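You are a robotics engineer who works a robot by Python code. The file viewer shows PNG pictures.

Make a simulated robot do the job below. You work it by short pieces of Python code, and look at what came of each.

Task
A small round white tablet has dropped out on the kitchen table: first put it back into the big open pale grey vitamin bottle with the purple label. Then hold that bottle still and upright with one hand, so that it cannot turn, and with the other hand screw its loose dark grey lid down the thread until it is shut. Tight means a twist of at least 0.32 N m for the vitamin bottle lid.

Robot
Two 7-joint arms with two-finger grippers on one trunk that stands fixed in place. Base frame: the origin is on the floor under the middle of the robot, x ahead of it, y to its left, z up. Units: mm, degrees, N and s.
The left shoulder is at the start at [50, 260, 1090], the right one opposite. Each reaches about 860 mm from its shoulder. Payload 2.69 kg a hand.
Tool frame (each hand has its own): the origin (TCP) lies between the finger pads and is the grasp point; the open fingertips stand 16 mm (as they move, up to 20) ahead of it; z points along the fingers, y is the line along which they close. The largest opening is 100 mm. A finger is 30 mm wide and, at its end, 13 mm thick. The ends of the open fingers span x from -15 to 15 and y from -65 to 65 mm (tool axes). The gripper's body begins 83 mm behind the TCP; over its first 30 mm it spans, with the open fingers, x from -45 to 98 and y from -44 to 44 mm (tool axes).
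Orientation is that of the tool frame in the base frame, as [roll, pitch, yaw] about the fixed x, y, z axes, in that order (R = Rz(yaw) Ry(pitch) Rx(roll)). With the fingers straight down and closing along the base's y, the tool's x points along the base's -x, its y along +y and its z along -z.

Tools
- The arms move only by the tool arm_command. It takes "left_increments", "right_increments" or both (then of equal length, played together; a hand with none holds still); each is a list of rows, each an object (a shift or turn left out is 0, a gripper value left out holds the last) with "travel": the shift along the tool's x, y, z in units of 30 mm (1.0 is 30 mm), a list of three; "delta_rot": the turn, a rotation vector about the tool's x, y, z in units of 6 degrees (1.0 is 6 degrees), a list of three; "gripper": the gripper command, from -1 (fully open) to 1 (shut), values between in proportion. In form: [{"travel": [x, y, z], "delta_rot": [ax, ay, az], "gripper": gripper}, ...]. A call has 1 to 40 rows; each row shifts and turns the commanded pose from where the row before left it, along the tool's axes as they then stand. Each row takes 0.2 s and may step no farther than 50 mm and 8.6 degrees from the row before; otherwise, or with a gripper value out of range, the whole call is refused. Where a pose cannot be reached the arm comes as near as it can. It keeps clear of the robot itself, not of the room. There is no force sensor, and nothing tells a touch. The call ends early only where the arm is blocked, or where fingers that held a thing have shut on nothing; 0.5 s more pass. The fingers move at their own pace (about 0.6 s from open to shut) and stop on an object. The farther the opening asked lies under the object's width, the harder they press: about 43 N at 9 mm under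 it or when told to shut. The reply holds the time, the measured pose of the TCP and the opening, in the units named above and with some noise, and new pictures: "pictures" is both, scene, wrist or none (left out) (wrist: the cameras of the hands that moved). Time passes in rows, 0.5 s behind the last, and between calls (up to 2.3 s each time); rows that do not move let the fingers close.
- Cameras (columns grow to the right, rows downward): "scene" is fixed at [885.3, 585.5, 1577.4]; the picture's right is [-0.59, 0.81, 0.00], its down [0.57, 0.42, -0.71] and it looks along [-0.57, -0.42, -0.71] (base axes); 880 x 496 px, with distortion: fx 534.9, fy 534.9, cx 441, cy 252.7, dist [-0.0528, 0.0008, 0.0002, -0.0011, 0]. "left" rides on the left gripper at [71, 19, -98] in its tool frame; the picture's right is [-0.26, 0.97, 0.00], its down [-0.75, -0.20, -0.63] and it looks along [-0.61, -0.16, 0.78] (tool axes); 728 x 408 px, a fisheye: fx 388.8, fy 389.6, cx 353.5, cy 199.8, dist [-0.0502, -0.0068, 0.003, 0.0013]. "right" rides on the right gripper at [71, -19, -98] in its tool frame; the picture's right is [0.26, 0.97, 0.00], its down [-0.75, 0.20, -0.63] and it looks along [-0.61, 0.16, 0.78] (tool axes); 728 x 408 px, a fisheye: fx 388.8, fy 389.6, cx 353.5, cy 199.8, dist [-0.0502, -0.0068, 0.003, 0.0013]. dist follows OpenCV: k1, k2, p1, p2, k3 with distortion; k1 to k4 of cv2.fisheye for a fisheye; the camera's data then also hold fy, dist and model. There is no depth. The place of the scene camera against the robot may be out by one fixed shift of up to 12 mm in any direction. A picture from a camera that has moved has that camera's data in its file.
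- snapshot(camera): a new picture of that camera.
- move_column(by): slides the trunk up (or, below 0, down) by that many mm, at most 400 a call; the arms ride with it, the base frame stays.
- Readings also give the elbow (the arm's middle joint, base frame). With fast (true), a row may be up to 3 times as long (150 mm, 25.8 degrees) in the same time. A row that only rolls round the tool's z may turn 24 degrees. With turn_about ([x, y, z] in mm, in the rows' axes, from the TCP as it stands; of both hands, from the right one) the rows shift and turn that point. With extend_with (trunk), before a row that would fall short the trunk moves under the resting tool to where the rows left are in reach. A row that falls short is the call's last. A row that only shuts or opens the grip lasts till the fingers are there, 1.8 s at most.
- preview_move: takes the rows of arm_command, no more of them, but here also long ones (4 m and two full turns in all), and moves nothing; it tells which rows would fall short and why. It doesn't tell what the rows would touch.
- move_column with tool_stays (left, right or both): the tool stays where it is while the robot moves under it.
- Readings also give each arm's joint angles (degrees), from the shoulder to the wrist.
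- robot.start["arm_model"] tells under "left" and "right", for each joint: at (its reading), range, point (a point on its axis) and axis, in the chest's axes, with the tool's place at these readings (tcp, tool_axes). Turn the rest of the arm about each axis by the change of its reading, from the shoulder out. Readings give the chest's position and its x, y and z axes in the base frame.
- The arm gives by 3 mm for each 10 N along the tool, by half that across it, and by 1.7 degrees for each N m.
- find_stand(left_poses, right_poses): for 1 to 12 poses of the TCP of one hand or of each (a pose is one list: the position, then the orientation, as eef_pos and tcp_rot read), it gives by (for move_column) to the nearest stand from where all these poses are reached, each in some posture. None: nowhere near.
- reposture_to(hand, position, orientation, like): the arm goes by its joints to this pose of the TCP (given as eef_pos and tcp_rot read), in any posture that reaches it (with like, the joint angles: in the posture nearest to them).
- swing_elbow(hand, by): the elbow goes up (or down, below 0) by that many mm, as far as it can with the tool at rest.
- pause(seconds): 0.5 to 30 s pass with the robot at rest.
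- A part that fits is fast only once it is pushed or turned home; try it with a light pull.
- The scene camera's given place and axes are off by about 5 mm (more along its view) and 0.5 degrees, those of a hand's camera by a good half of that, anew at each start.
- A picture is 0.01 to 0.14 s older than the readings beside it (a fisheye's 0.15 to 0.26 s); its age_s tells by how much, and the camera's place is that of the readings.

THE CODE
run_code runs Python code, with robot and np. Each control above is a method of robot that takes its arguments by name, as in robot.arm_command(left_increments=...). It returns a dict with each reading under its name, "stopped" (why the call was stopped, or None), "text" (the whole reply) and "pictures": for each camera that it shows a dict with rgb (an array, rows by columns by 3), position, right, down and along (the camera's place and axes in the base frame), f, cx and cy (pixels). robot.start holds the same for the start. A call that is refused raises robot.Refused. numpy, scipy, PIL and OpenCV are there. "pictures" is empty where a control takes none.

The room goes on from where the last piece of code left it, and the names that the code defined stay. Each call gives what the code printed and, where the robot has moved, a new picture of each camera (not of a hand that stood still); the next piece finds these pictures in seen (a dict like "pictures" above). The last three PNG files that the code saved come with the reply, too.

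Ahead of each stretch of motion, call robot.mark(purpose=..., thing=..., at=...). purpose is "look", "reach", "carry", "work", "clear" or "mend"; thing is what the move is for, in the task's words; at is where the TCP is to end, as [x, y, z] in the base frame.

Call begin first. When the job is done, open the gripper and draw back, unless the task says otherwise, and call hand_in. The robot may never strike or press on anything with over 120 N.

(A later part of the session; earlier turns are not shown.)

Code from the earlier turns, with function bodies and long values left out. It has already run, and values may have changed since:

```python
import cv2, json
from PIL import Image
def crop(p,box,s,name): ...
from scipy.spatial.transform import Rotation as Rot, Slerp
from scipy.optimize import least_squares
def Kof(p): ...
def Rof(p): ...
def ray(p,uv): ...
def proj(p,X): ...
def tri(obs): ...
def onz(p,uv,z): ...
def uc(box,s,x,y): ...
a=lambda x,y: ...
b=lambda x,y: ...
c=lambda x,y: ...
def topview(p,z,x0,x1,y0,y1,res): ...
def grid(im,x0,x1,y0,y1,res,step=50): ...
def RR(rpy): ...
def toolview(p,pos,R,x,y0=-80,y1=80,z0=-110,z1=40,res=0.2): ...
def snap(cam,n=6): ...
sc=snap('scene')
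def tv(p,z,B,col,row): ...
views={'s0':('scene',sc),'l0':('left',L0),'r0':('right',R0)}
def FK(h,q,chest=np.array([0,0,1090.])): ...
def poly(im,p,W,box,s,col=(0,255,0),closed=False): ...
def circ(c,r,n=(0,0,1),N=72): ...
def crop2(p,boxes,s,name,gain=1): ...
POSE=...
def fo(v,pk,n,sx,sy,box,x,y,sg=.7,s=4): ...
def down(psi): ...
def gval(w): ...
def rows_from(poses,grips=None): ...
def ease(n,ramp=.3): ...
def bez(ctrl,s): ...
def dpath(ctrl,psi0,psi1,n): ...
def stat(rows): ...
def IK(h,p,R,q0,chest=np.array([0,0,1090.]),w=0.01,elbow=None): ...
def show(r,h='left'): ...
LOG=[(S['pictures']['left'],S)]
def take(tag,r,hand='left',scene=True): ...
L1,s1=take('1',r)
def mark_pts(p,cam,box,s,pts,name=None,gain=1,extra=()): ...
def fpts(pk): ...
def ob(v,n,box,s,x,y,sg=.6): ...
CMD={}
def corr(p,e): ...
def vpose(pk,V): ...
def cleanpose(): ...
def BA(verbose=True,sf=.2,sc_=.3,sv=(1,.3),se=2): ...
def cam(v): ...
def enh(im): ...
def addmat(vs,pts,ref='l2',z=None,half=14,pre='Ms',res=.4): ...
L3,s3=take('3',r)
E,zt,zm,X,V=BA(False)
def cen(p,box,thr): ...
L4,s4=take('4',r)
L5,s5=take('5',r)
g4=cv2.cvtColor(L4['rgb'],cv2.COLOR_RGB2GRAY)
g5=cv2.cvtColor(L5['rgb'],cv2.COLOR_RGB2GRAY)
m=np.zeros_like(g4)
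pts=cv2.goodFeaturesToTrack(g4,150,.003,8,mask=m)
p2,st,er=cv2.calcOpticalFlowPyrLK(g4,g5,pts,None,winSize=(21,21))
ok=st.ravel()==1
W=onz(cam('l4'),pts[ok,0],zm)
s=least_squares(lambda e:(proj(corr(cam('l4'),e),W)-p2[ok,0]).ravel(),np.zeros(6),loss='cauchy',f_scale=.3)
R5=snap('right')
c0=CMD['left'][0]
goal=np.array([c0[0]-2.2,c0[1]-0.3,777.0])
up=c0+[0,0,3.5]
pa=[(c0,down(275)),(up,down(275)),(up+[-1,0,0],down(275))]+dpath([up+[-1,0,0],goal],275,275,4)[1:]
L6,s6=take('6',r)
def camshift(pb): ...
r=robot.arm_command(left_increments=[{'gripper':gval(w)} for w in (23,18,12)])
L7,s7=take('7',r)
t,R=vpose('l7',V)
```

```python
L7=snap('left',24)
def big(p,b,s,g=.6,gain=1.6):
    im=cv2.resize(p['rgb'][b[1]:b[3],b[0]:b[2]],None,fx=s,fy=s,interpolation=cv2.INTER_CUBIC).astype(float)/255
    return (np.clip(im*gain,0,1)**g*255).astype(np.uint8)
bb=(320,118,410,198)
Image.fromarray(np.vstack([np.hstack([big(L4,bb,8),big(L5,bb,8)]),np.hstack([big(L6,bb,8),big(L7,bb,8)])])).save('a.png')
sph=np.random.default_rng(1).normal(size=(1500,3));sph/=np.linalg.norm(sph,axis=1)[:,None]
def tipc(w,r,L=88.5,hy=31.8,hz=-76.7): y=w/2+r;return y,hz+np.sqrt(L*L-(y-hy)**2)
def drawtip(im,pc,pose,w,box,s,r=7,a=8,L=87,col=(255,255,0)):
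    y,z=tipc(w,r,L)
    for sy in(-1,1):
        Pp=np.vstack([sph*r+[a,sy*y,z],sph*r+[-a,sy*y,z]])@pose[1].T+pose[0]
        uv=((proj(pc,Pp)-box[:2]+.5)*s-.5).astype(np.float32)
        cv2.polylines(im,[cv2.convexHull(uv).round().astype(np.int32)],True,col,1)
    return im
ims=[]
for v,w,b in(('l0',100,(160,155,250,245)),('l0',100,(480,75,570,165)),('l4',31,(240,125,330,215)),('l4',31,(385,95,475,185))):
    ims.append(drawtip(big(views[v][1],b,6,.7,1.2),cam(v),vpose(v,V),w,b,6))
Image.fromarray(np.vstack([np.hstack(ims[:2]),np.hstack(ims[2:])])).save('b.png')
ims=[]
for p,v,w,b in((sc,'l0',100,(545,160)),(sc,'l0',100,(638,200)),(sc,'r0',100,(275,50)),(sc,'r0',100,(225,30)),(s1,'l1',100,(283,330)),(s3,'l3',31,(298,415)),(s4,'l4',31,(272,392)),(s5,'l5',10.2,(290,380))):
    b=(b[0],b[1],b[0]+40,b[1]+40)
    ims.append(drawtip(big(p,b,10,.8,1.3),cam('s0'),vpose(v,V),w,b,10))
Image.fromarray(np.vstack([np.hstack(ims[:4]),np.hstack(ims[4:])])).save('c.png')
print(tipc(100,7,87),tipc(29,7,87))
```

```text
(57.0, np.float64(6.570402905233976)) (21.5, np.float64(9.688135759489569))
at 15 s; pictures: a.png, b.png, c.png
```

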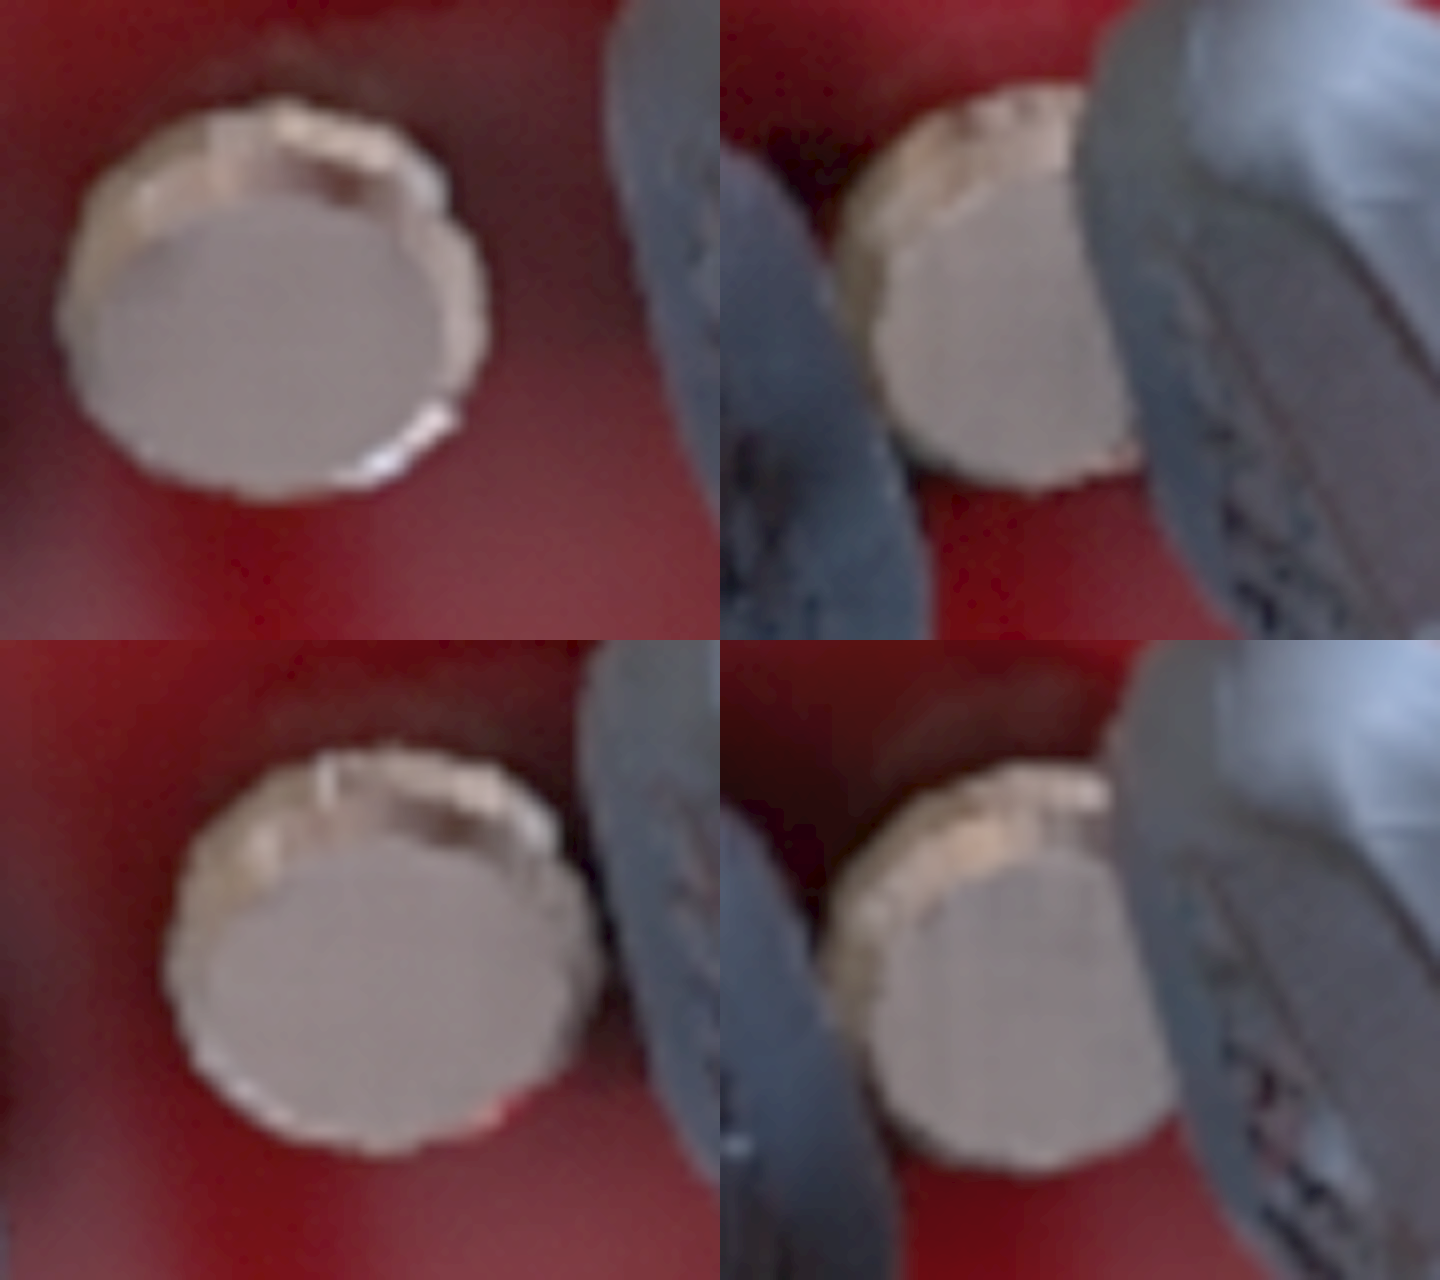

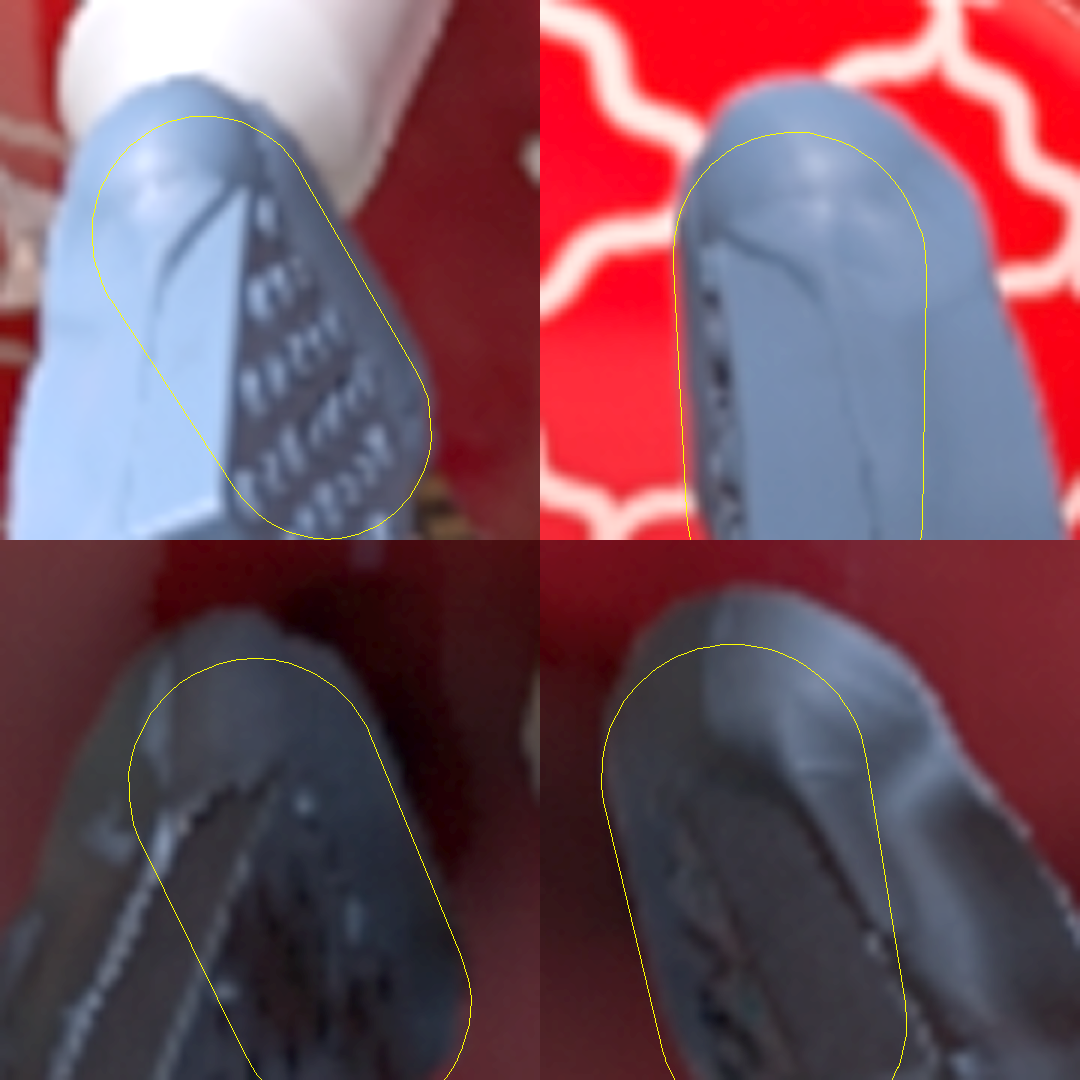

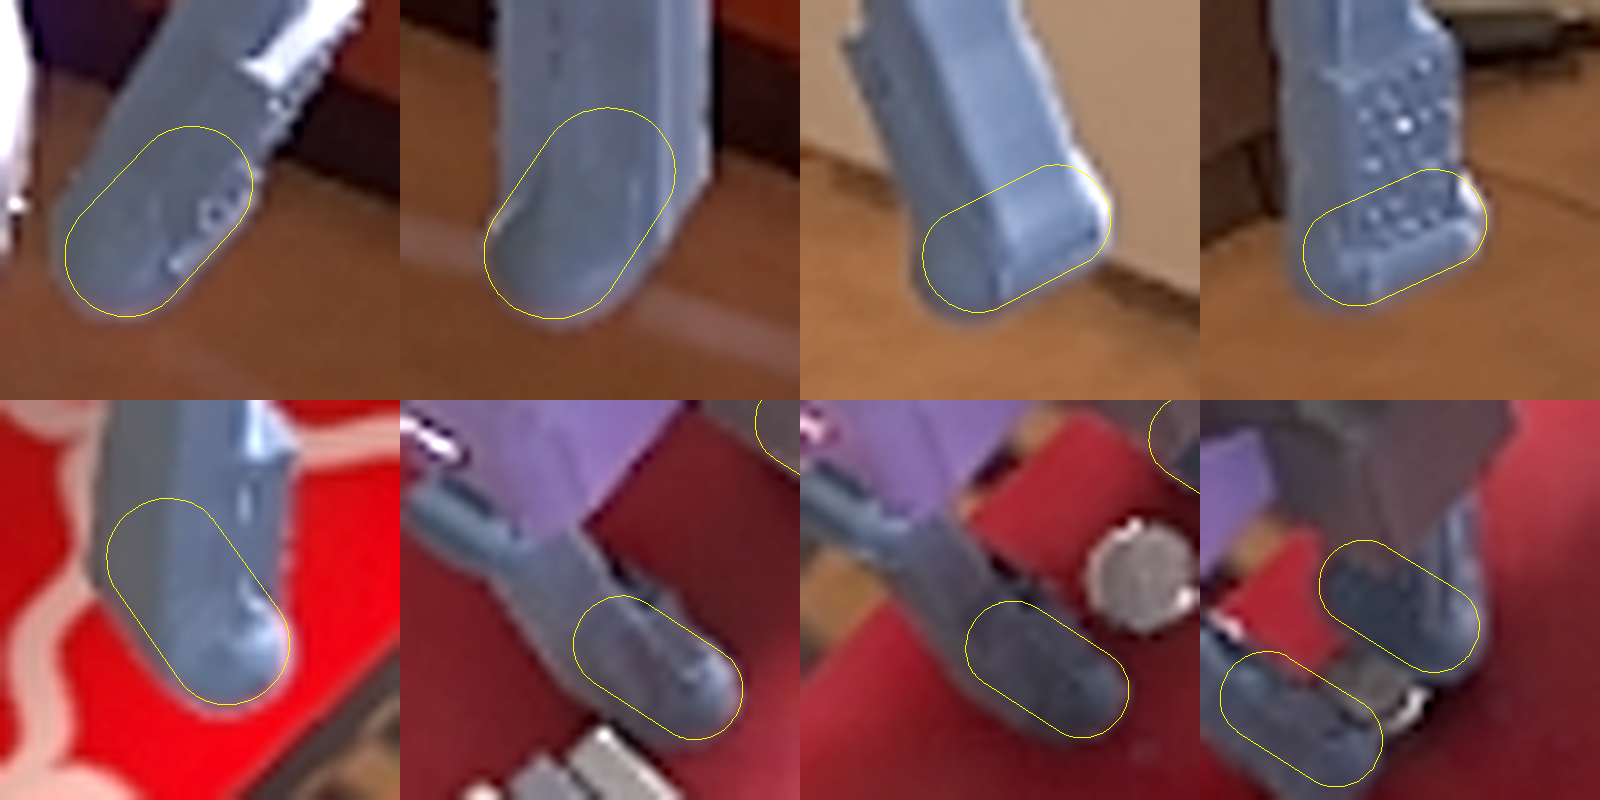

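```python
def tiprad(v,p,box,s,pts):
    # distance in the tool's y-z plane from a silhouette ray to the tip axis -> inner extreme y
    t,R=vpose(v,V);pc=cam(v);o=R.T@(pc['position']-t);out=[]
    for (x,y),sy in pts:
        d=R.T@ray(pc,uc(box,s,x,y));zc=9.5
        yy=o[1]+d[1]/d[2]*(zc-o[2]);k=np.hypot(1,d[1]/d[2])
        out.append(yy+sy*7.5*(k-1))
    return np.round(out,2)
print('l5 w=10.2',tiprad('l5',L5,bb,8,[((110,285),-1),((160,410),-1),((375,300),1),((420,450),1)]))
print('l7 w=12.7',tiprad('l7',L7,bb,8,[((85,305),-1),((140,430),-1),((412,300),1),((455,470),1)]))
print('l6 w=29.1',tiprad('l6',L6,(240,70),5,[((325,415),-1),((380,550),-1),((785,400),1),((812,505),1)]))
def tabmodel(c,tilt):
    Rt=Rot.from_euler('x',tilt,degrees=True).as_matrix()
    return [circ([0,0,z],rr)@Rt.T+c for z,rr in((-2.85,7.4),(-1.75,9.05),(1.75,9.05))]
ims=[]
for v,p,c,tl in(('l6',L6,[-.6,4.7,15.3],0),('l7',L7,[-.5,2.0,16],15)):
    im=big(p,bb,8);t,R=vpose(v,V)
    for W in tabmodel(np.array(c),tl): poly(im,cam(v),W@R.T+t,bb,8,(0,255,255))
    ims.append(im)
Image.fromarray(np.hstack(ims)).save('a.png')
```

```text
l5 w=10.2 [-4.85 -4.62  5.39  5.41]
l7 w=12.7 [-6.11 -5.71  6.8   6.57]
l6 w=29.1 [-13.8  -13.75  15.11  15.23]
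at 15 s; pictures: a.png
```

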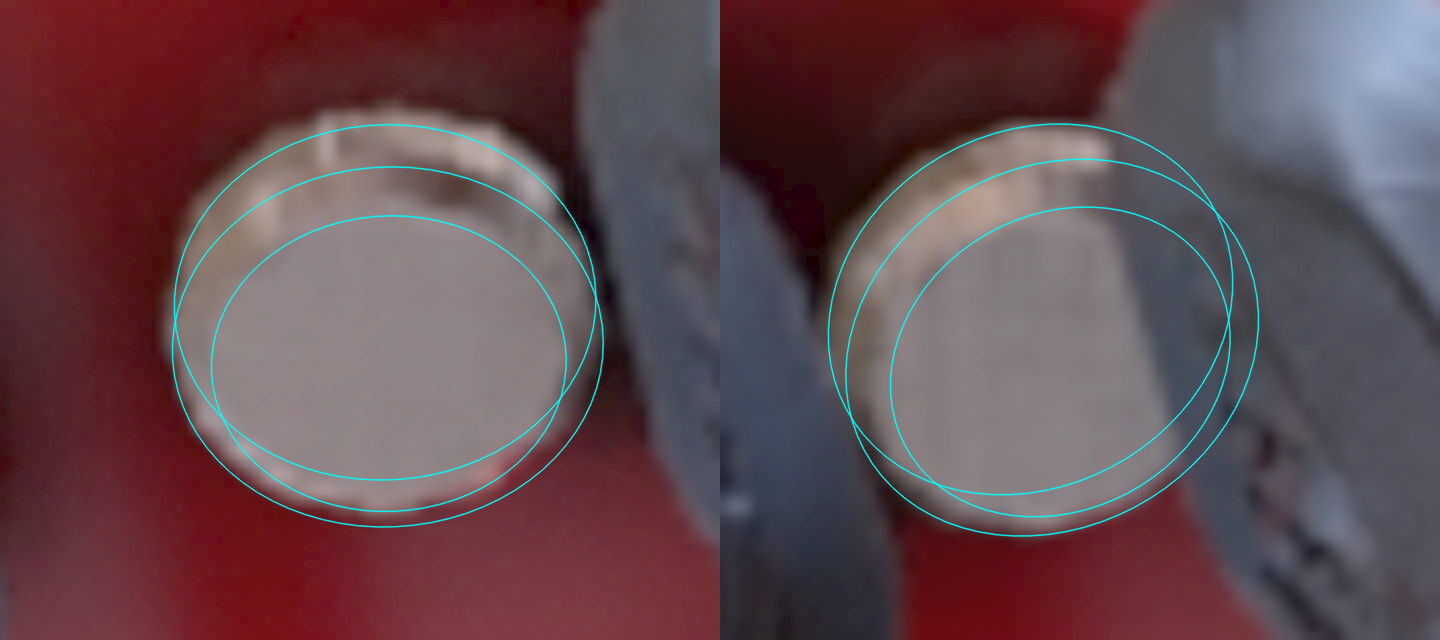

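```python
c0=CMD['left'][0];goal=c0+[0,0,-2.0]
robot.mark(purpose='mend',thing='small round white tablet',at=goal.tolist())
rw=[{'gripper':gval(23)},{'travel':[0,0,1/30]},{'travel':[0,0,1/30]},{'gripper':gval(19.3)},{'gripper':gval(15.8)}]
r=robot.arm_command(left_increments=rw);show(r);CMD['left']=(goal,down(275))
L8,s8=take('8',r);mt,mR=cleanpose();V['l8']=V['l3'].copy()
camshift(L8)
im=big(L8,bb,8);Image.fromarray(np.hstack([big(L7,bb,8),im])).save('a.png')
```

```text
t 16.2 stopped None chest [-1.8, 0.3, 1091.9]
left [666.5, 151.8, 777.8] [180.0, 0.0, -85.1] w 16.0 q [85.5, 4.8, -110.6, 31.7, 105.8, -75.4, 120.6] elbow [380.7, 269.4, 1058.2]
cam in tool [ 72.26  18.74 -97.9 ] [[-0.2577, 0.9662, -0.0001], [-0.7503, -0.2002, -0.63], [-0.6088, -0.1623, 0.7766]]
cam shift base [-1.86 -0.17 -2.65] rot [ 0.   -0.07 -0.03] 0.44983898148279877
at 16 s; pictures: scene, left, a.png
```

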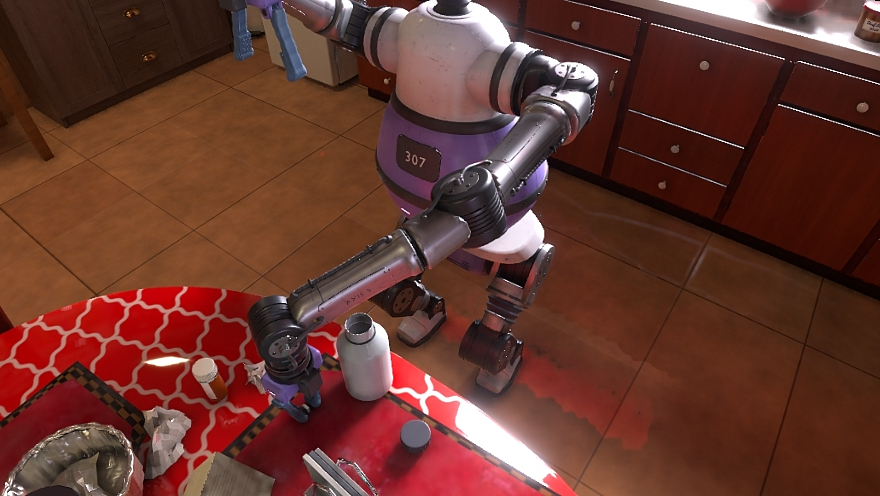

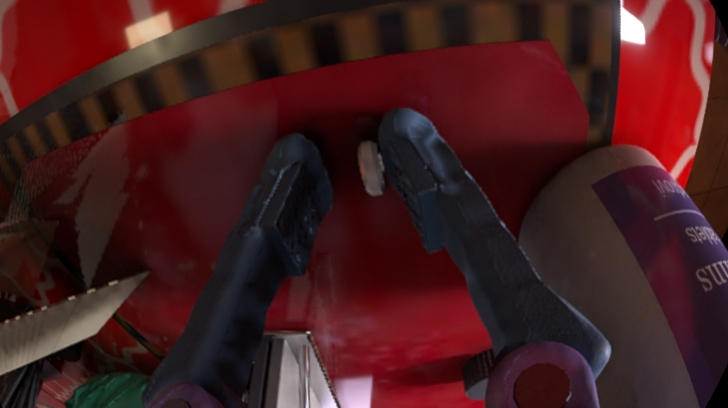

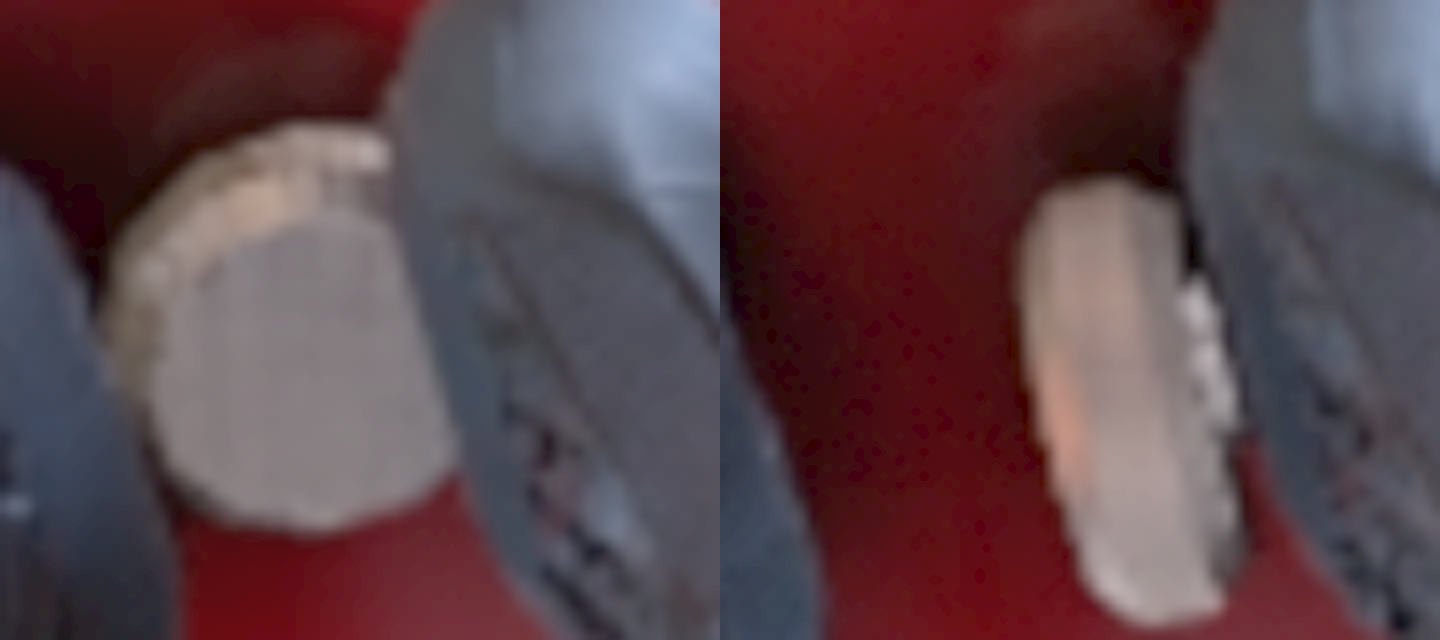

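```python
def tabmodel2(c,tilt,yaw=0):
    Rt=Rot.from_euler('xz',[tilt,yaw],degrees=True).as_matrix()
    return [circ([0,0,z],rr)@Rt.T+c for z,rr in((-3,7.4),(-1.5,9.1),(1.5,9.1),(3,7.4))]
bb2=(335,125,415,205);ims=[big(L8,bb2,8)]
t,R=vpose('l8',V)
for c,tl,yw in(([0,5.2,8.5],90,0),([0,5.0,8.5],83,4)):
    im=big(L8,bb2,8)
    for W in tabmodel2(np.array(c),tl,yw): poly(im,cam('l8'),W@R.T+t,bb2,8,(0,255,255))
    ims.append(im)
Image.fromarray(np.hstack(ims)).save('a.png')
Image.fromarray(big(s8,(280,385,330,435),14)).save('b.png')
print(r['left_eef_pos'],seen['left']['age_s'],L8['age_s'],np.abs(seen['left']['rgb'][135:200,355:390].astype(float)-L8['rgb'][135:200,355:390]).mean())
Image.fromarray(np.hstack([big(p,bb2,6) for p in (L8['_r'][0]['pictures']['left'],L8['_r'][-1]['pictures']['left'],seen['left'],snap('left',2))])).save('c.png')
```

```text
[666.5, 151.8, 777.8] 0.218 0.218 4.071941391941392
at 16 s; pictures: a.png, b.png, c.png
```

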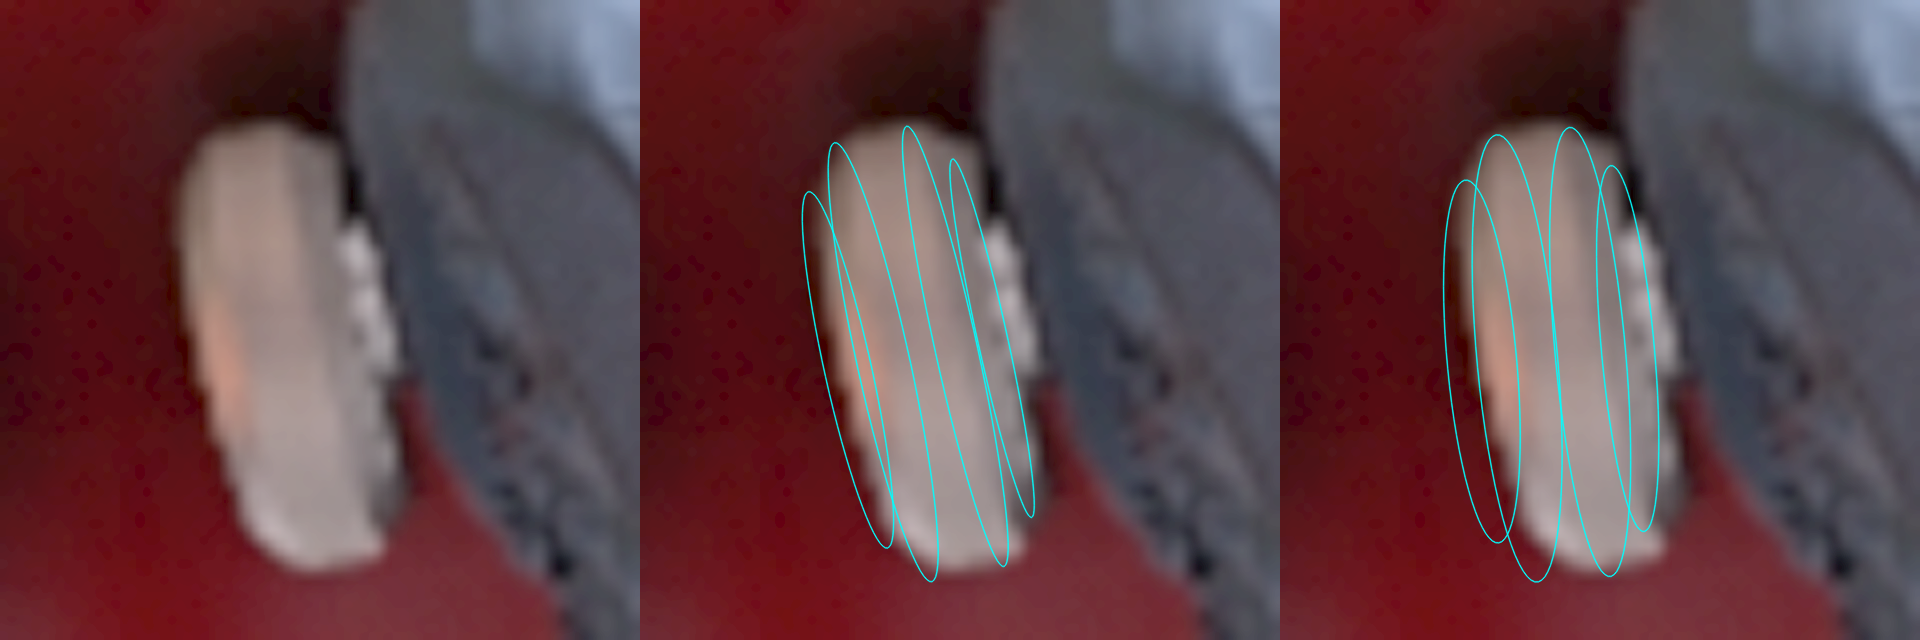

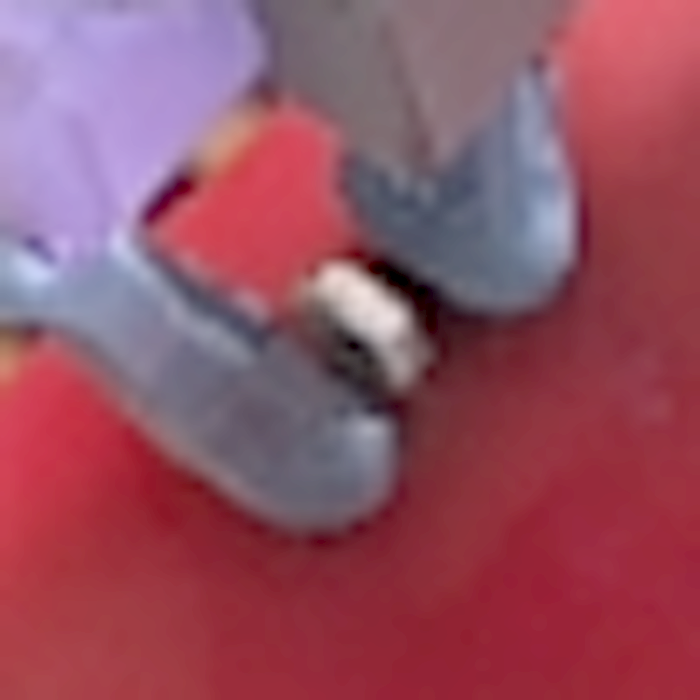

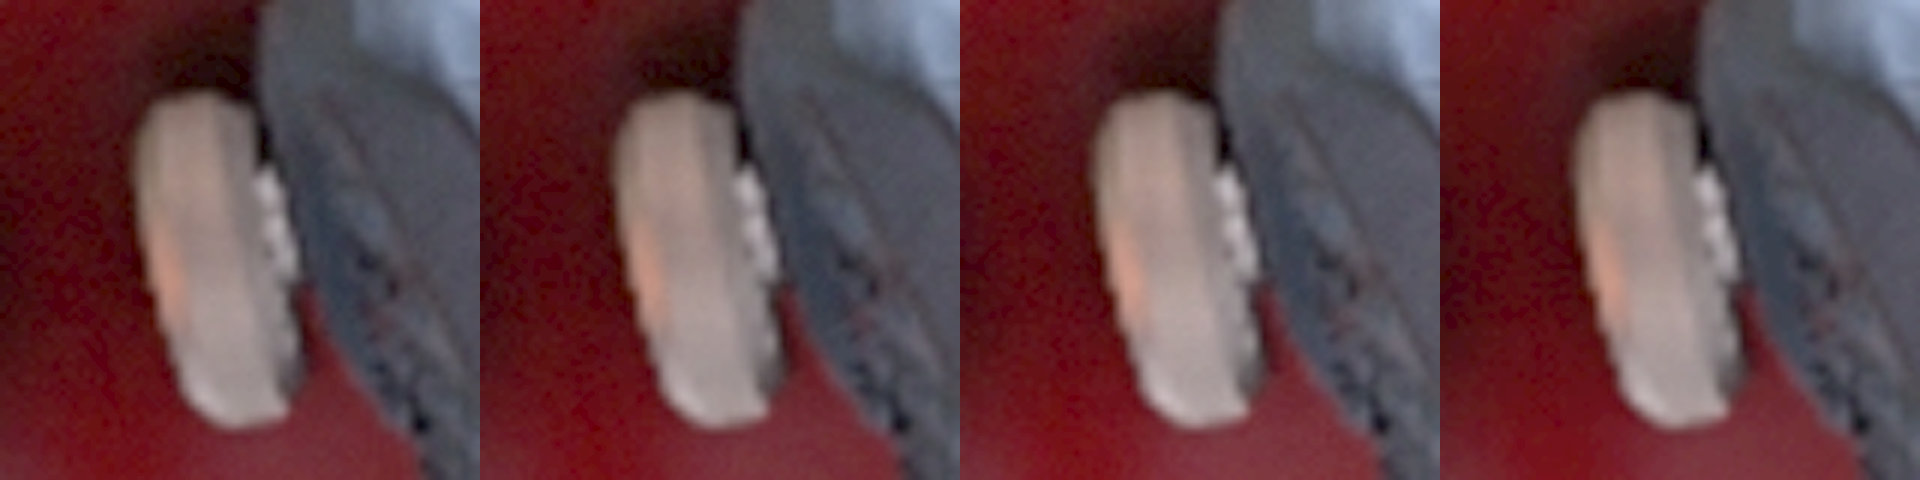

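```python
c0=CMD['left'][0];Rc=down(275);goal=c0+Rc@[0,4.8,-3.7]
robot.mark(purpose='mend',thing='small round white tablet',at=goal.tolist())
rw=[{'travel':[0,0,-2/30]},{'travel':[0,.8/30,-1.7/30]},{'travel':[0,2/30,0]},{'travel':[0,2/30,0]},{'gripper':gval(12.3)}]
r=robot.arm_command(left_increments=rw);show(r);CMD['left']=(goal,down(275))
L9=snap('left');camshift(L9)
Image.fromarray(np.hstack([big(L8,bb,8),big(L9,bb,8)])).save('a.png')
```

```text
t 17.7 stopped None chest [-1.0, -0.2, 1090.1]
left [661.4, 151.3, 778.3] [180.0, -0.1, -85.1] w 11.4 q [86.3, 6.8, -110.7, 36.2, 105.1, -74.7, 122.9] elbow [378.4, 282.2, 1063.5]
cam shift base [-6.82 -0.1  -2.85] rot [-0.1  -0.14 -0.04] 0.8290918934972922
at 18 s; pictures: scene, left, a.png
```

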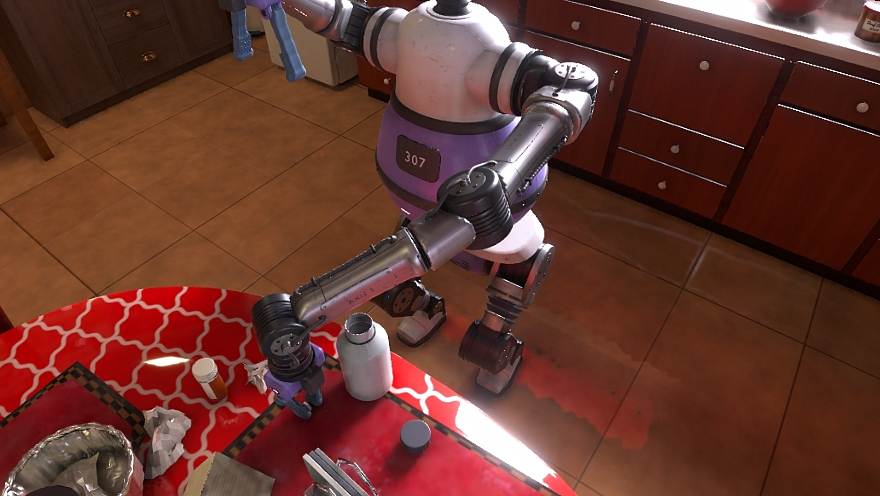

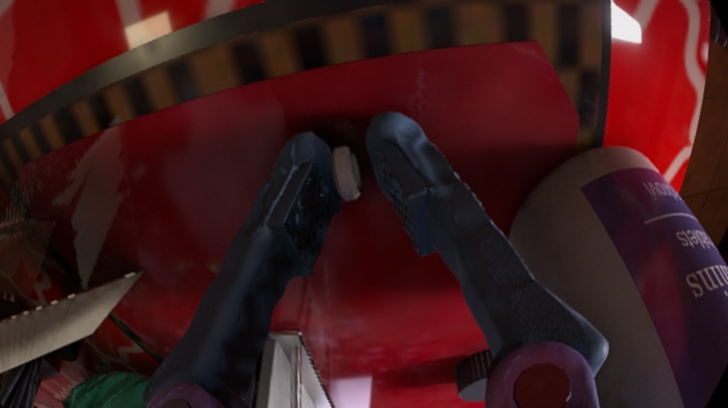

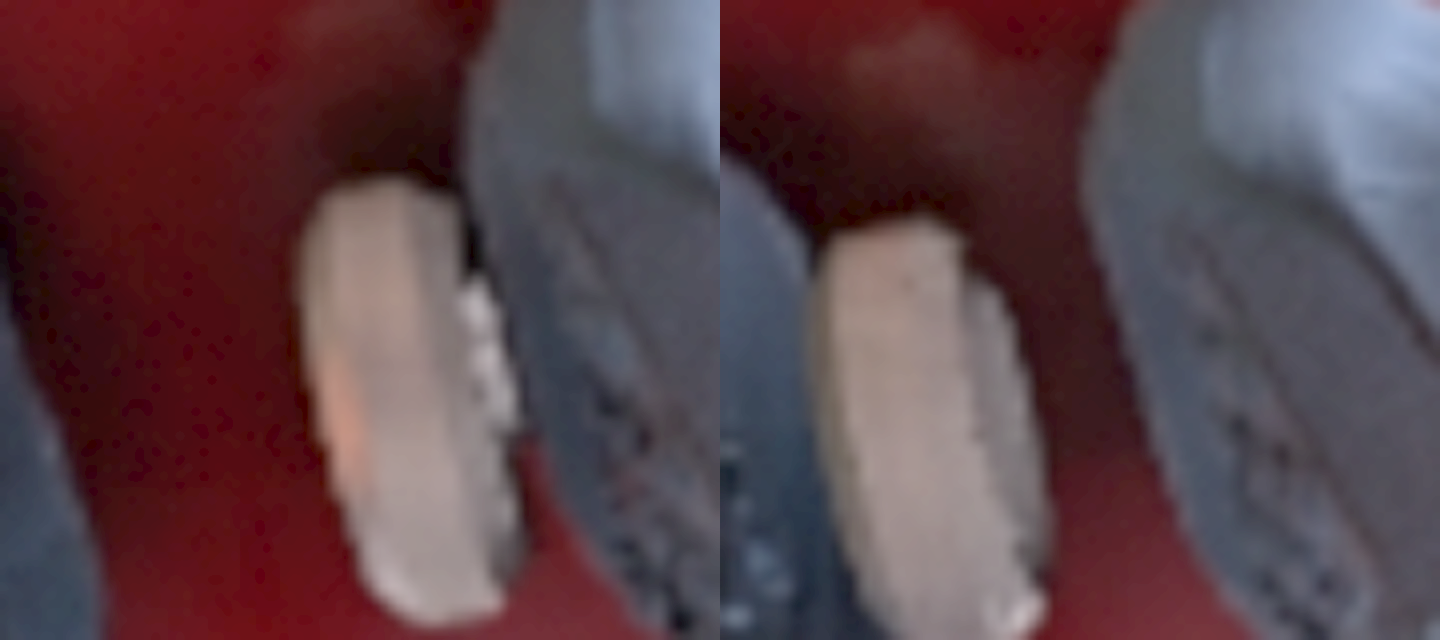

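```python
r=robot.arm_command(left_increments=[{'gripper':gval(8)},{'gripper':gval(2)}]);show(r)
La=snap('left')
if 2.5<r['left_grip_width']<7:
    robot.mark(purpose='carry',thing='small round white tablet',at=[563.7,198.5,948])
    c0=CMD['left'][0];pa=dpath([c0,c0+[0,0,18]],275,275,3)
    r=robot.arm_command(left_increments=rows_from(pa));show(r);CMD['left']=pa[-1]
Lb=snap('left')
bb2=(310,125,400,215)
Image.fromarray(np.hstack([big(La,bb2,8),big(Lb,bb2,8)])).save('a.png')
```

```text
t 18.5 stopped None chest [-1.0, -0.2, 1090.2]
left [661.4, 151.3, 778.3] [180.0, -0.1, -85.1] w 6.1 q [86.3, 6.8, -110.7, 36.2, 105.2, -74.7, 122.9] elbow [378.4, 282.2, 1063.5]
t 19.4 stopped None chest [-1.1, -0.3, 1090.2]
left [660.2, 150.6, 795.4] [180.0, -0.1, -85.1] w 6.1 q [88.1, 7.6, -110.0, 38.2, 105.0, -76.1, 123.9] elbow [379.5, 283.6, 1073.7]
at 19 s; pictures: scene, left, a.png
```

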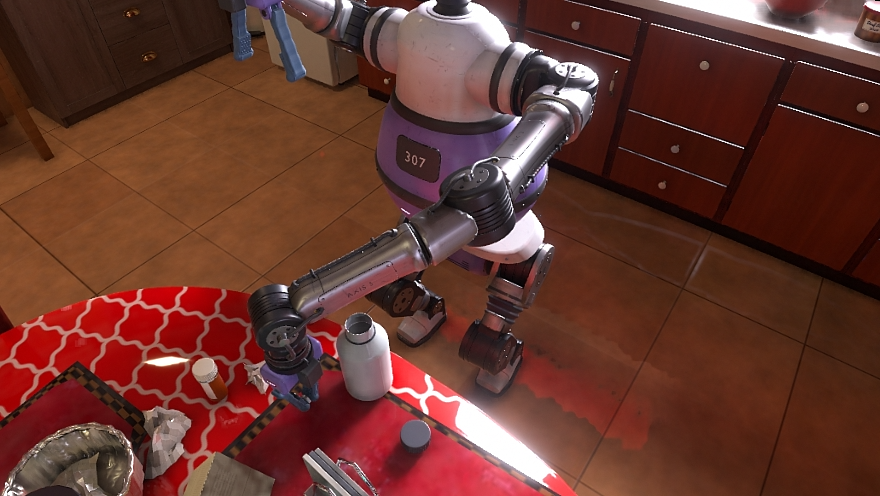

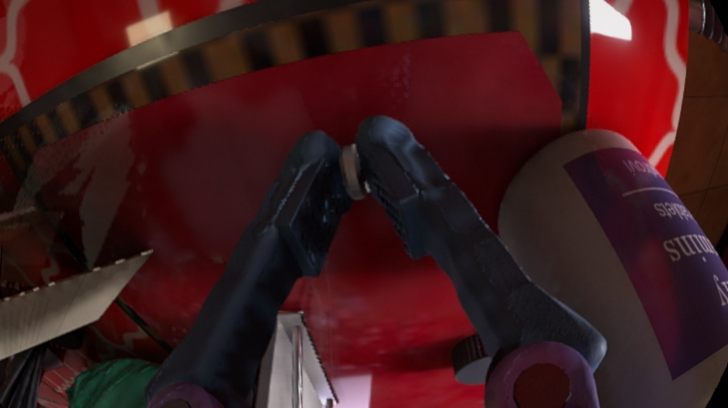

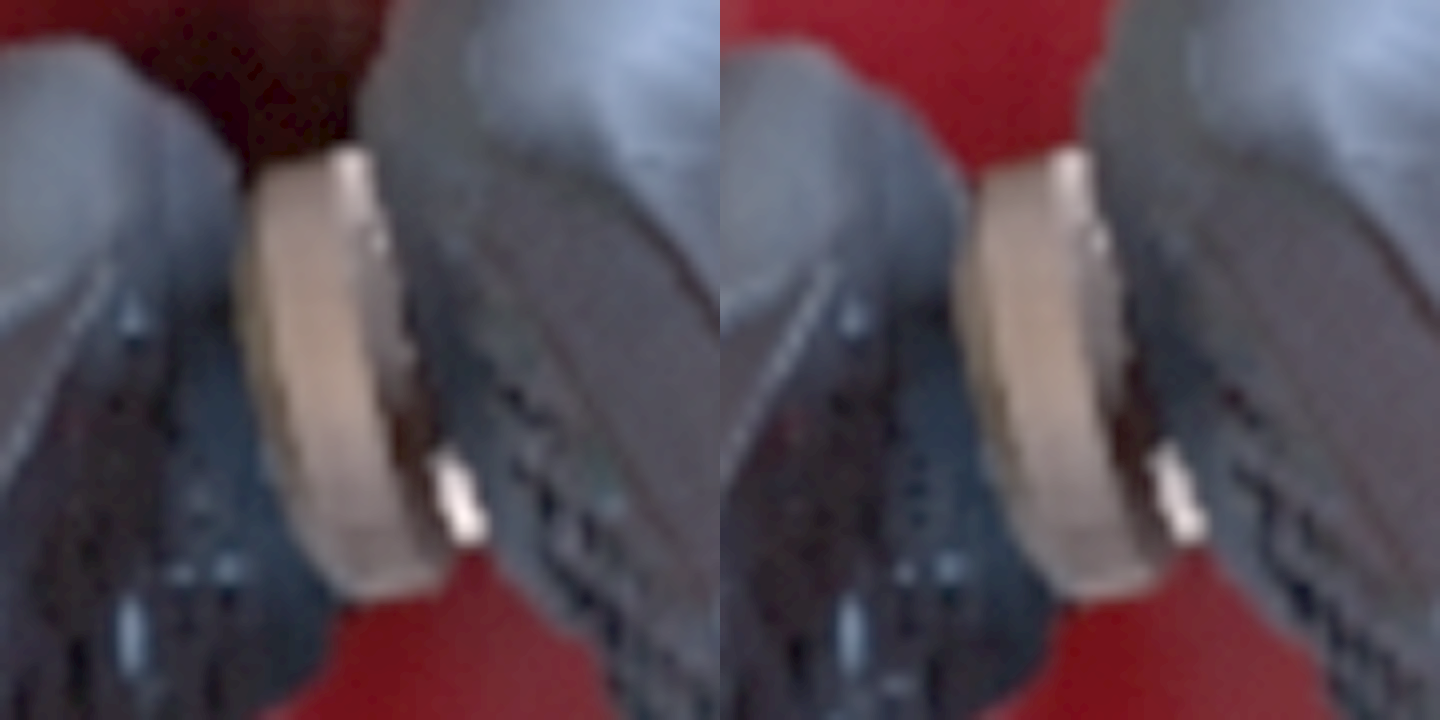

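```python
c0=CMD['left'][0];M=X['mouth'].copy();print(M)
end=np.array([M[0],M[1],951.])
pa=dpath([c0,c0+[0,0,140],[640,162,1000],end+[0,0,45],end],275,292,12)
for p,_ in pa: print(p,round(np.linalg.norm(p[:2]-M[:2])))
rw=rows_from(pa);print(stat(rw));pv=robot.preview_move(left_increments=rw)['text'];print(pv)
assert 'every row' in pv and all(np.linalg.norm(p[:2]-M[:2])>75 or p[2]>950 for p,_ in pa)
r=robot.arm_command(left_increments=rw);show(r);CMD['left']=pa[-1]
La,sa=take('a',r);mt,mR=cleanpose();V['la']=np.zeros(9)
t,R=vpose('la',V);print(t)
_=mark_pts(La,'left',(220,30,500,280),4,{},'a.png',1.3,[circ(M,21)])
Image.fromarray(big(sa,(325,280,405,360),10,.8,1.2)).save('b.png')
```

```text
[563.69 198.95 925.65]
[661.22 150.78 796.7 ] 109
[661.2  150.79 802.81] 109
[660.97 150.91 820.  ] 108
[660.01 151.41 845.02] 107
[657.69 152.6  873.1 ] 105
[653.45 154.76 900.92] 100
[646.26 158.37 927.96] 92
[634.58 164.2  952.92] 79
[616.54 173.12 972.45] 59
[592.55 184.9  980.17] 32
[571.87 194.98 971.69] 9
[564.25 198.68 957.07] 1
[563.69 198.95 951.  ] 0
(12, np.float64(28.2), np.float64(1.8))
every row is in reach
t 22.3 stopped None chest [-0.9, 0.0, 1090.3]
left [565.3, 198.3, 950.6] [179.7, 0.2, -68.0] w 6.1 q [109.5, 30.8, -109.5, 80.0, 108.2, -84.4, 157.3] elbow [328.0, 414.2, 1183.7]
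cam in tool [ 69.17  20.94 -98.53] [[-0.2595, 0.9657, 0.0026], [-0.7512, -0.2002, -0.629], [-0.6069, -0.1652, 0.7774]]
[562.95 199.51 950.95]
at 22 s; pictures: scene, left, a.png, b.png
```

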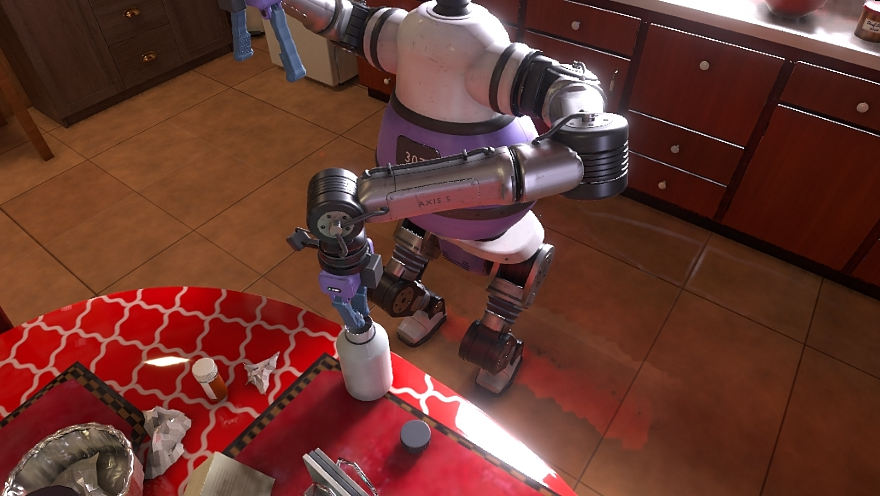

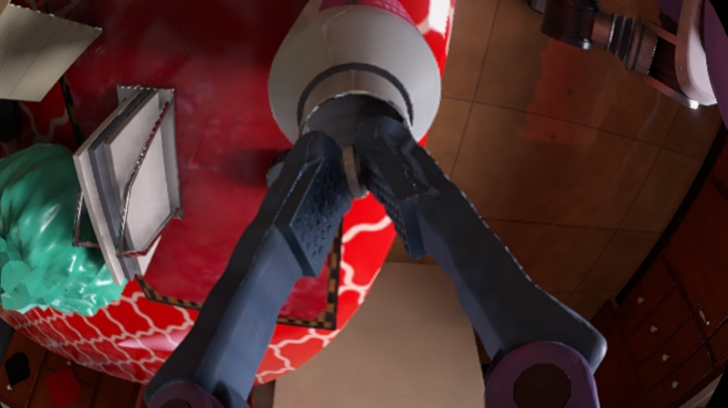

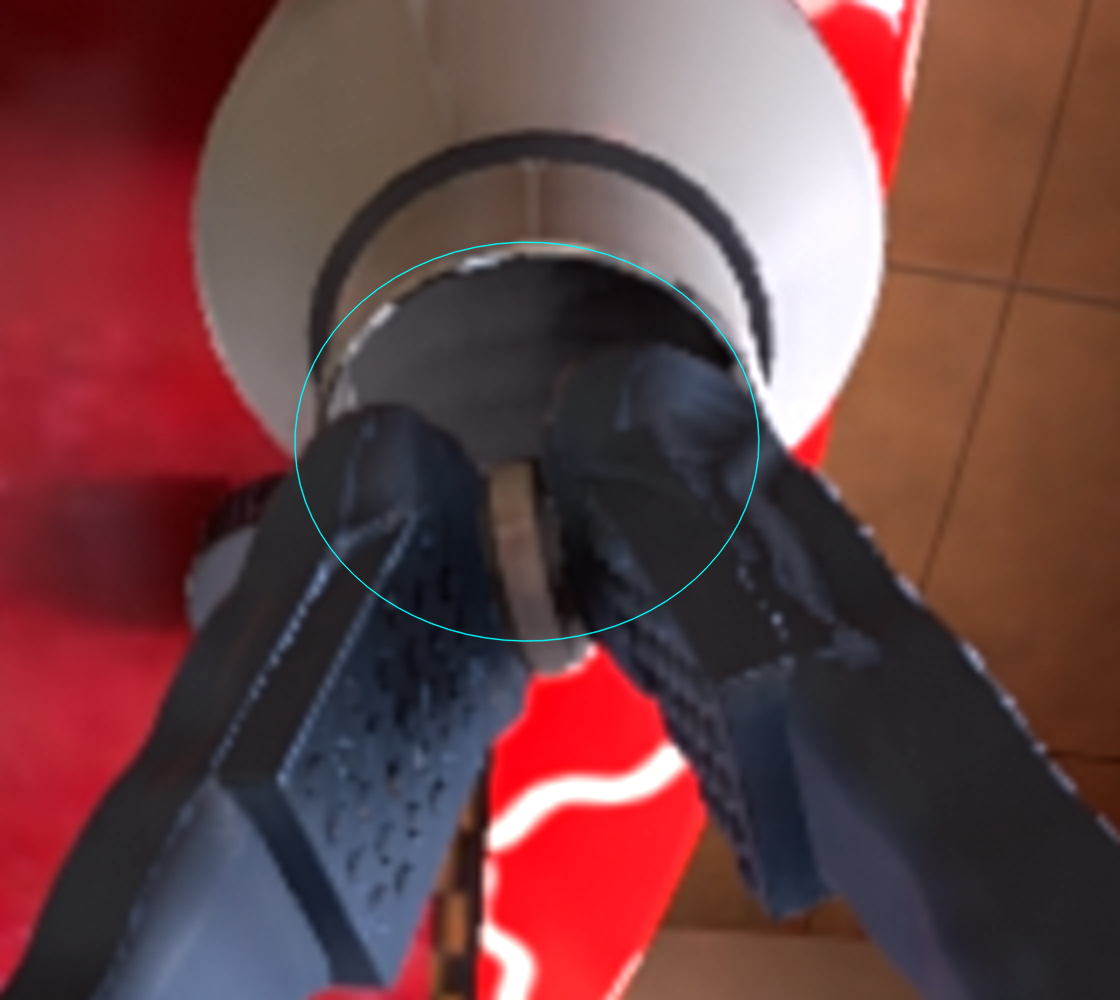

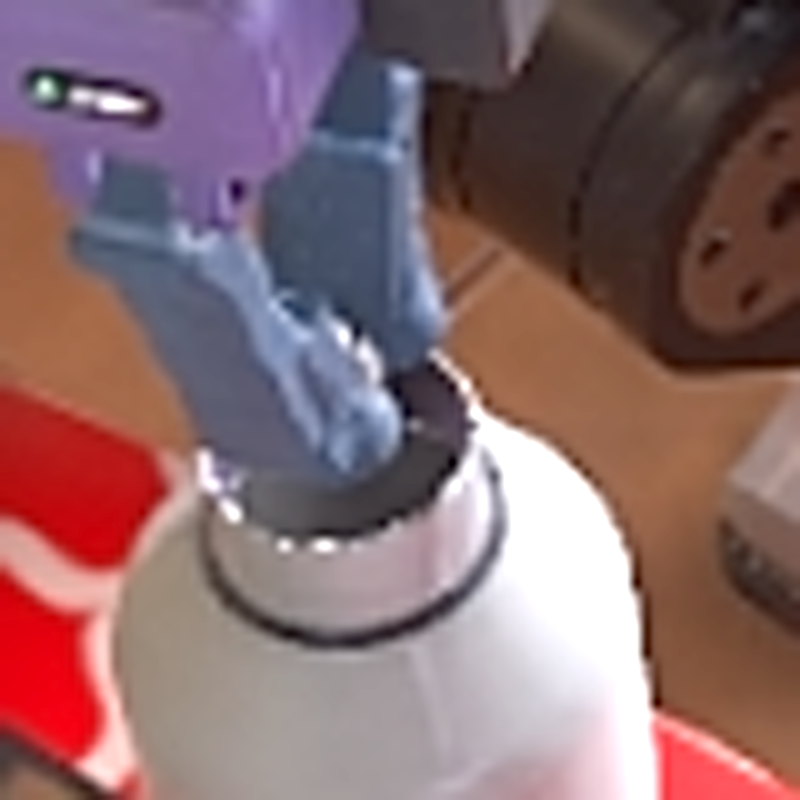

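```python
robot.mark(purpose='clear',thing='small round white tablet',at=CMD['left'][0].tolist())
r=robot.arm_command(left_increments=[{'gripper':gval(16)},{'gripper':gval(64)}]);show(r)
Lb,sb=take('b',r);mt,mR=cleanpose();V['lb']=np.zeros(9)
t,R=vpose('lb',V);print(t)
Image.fromarray(big(Lb,(260,10,460,230),5,.8,1.1)).save('a.png')
Rb=snap('right')
Image.fromarray(np.hstack([big(sb,(325,290,405,370),8,.8,1.1),big(Rb,(460,105,540,185),8,.8,1.1)])).save('b.png')
WX={k:v for k,v in X.items() if k not in 'ABH'}
_=mark_pts(Lb,'left',(0,0,480,408),3,WX,'c.png')
```

```text
t 23.2 stopped None chest [-0.7, -0.1, 1090.3]
left [565.4, 198.2, 950.4] [179.7, 0.2, -68.0] w 64.7 q [109.5, 30.8, -109.5, 80.0, 108.2, -84.4, 157.4] elbow [328.0, 414.2, 1183.7]
cam in tool [ 69.07  20.9  -98.53] [[-0.2596, 0.9657, 0.0024], [-0.7512, -0.2003, -0.629], [-0.607, -0.1651, 0.7774]]
[563.25 199.39 950.72]
at 23 s; pictures: scene, left, a.png, b.png, c.png
```

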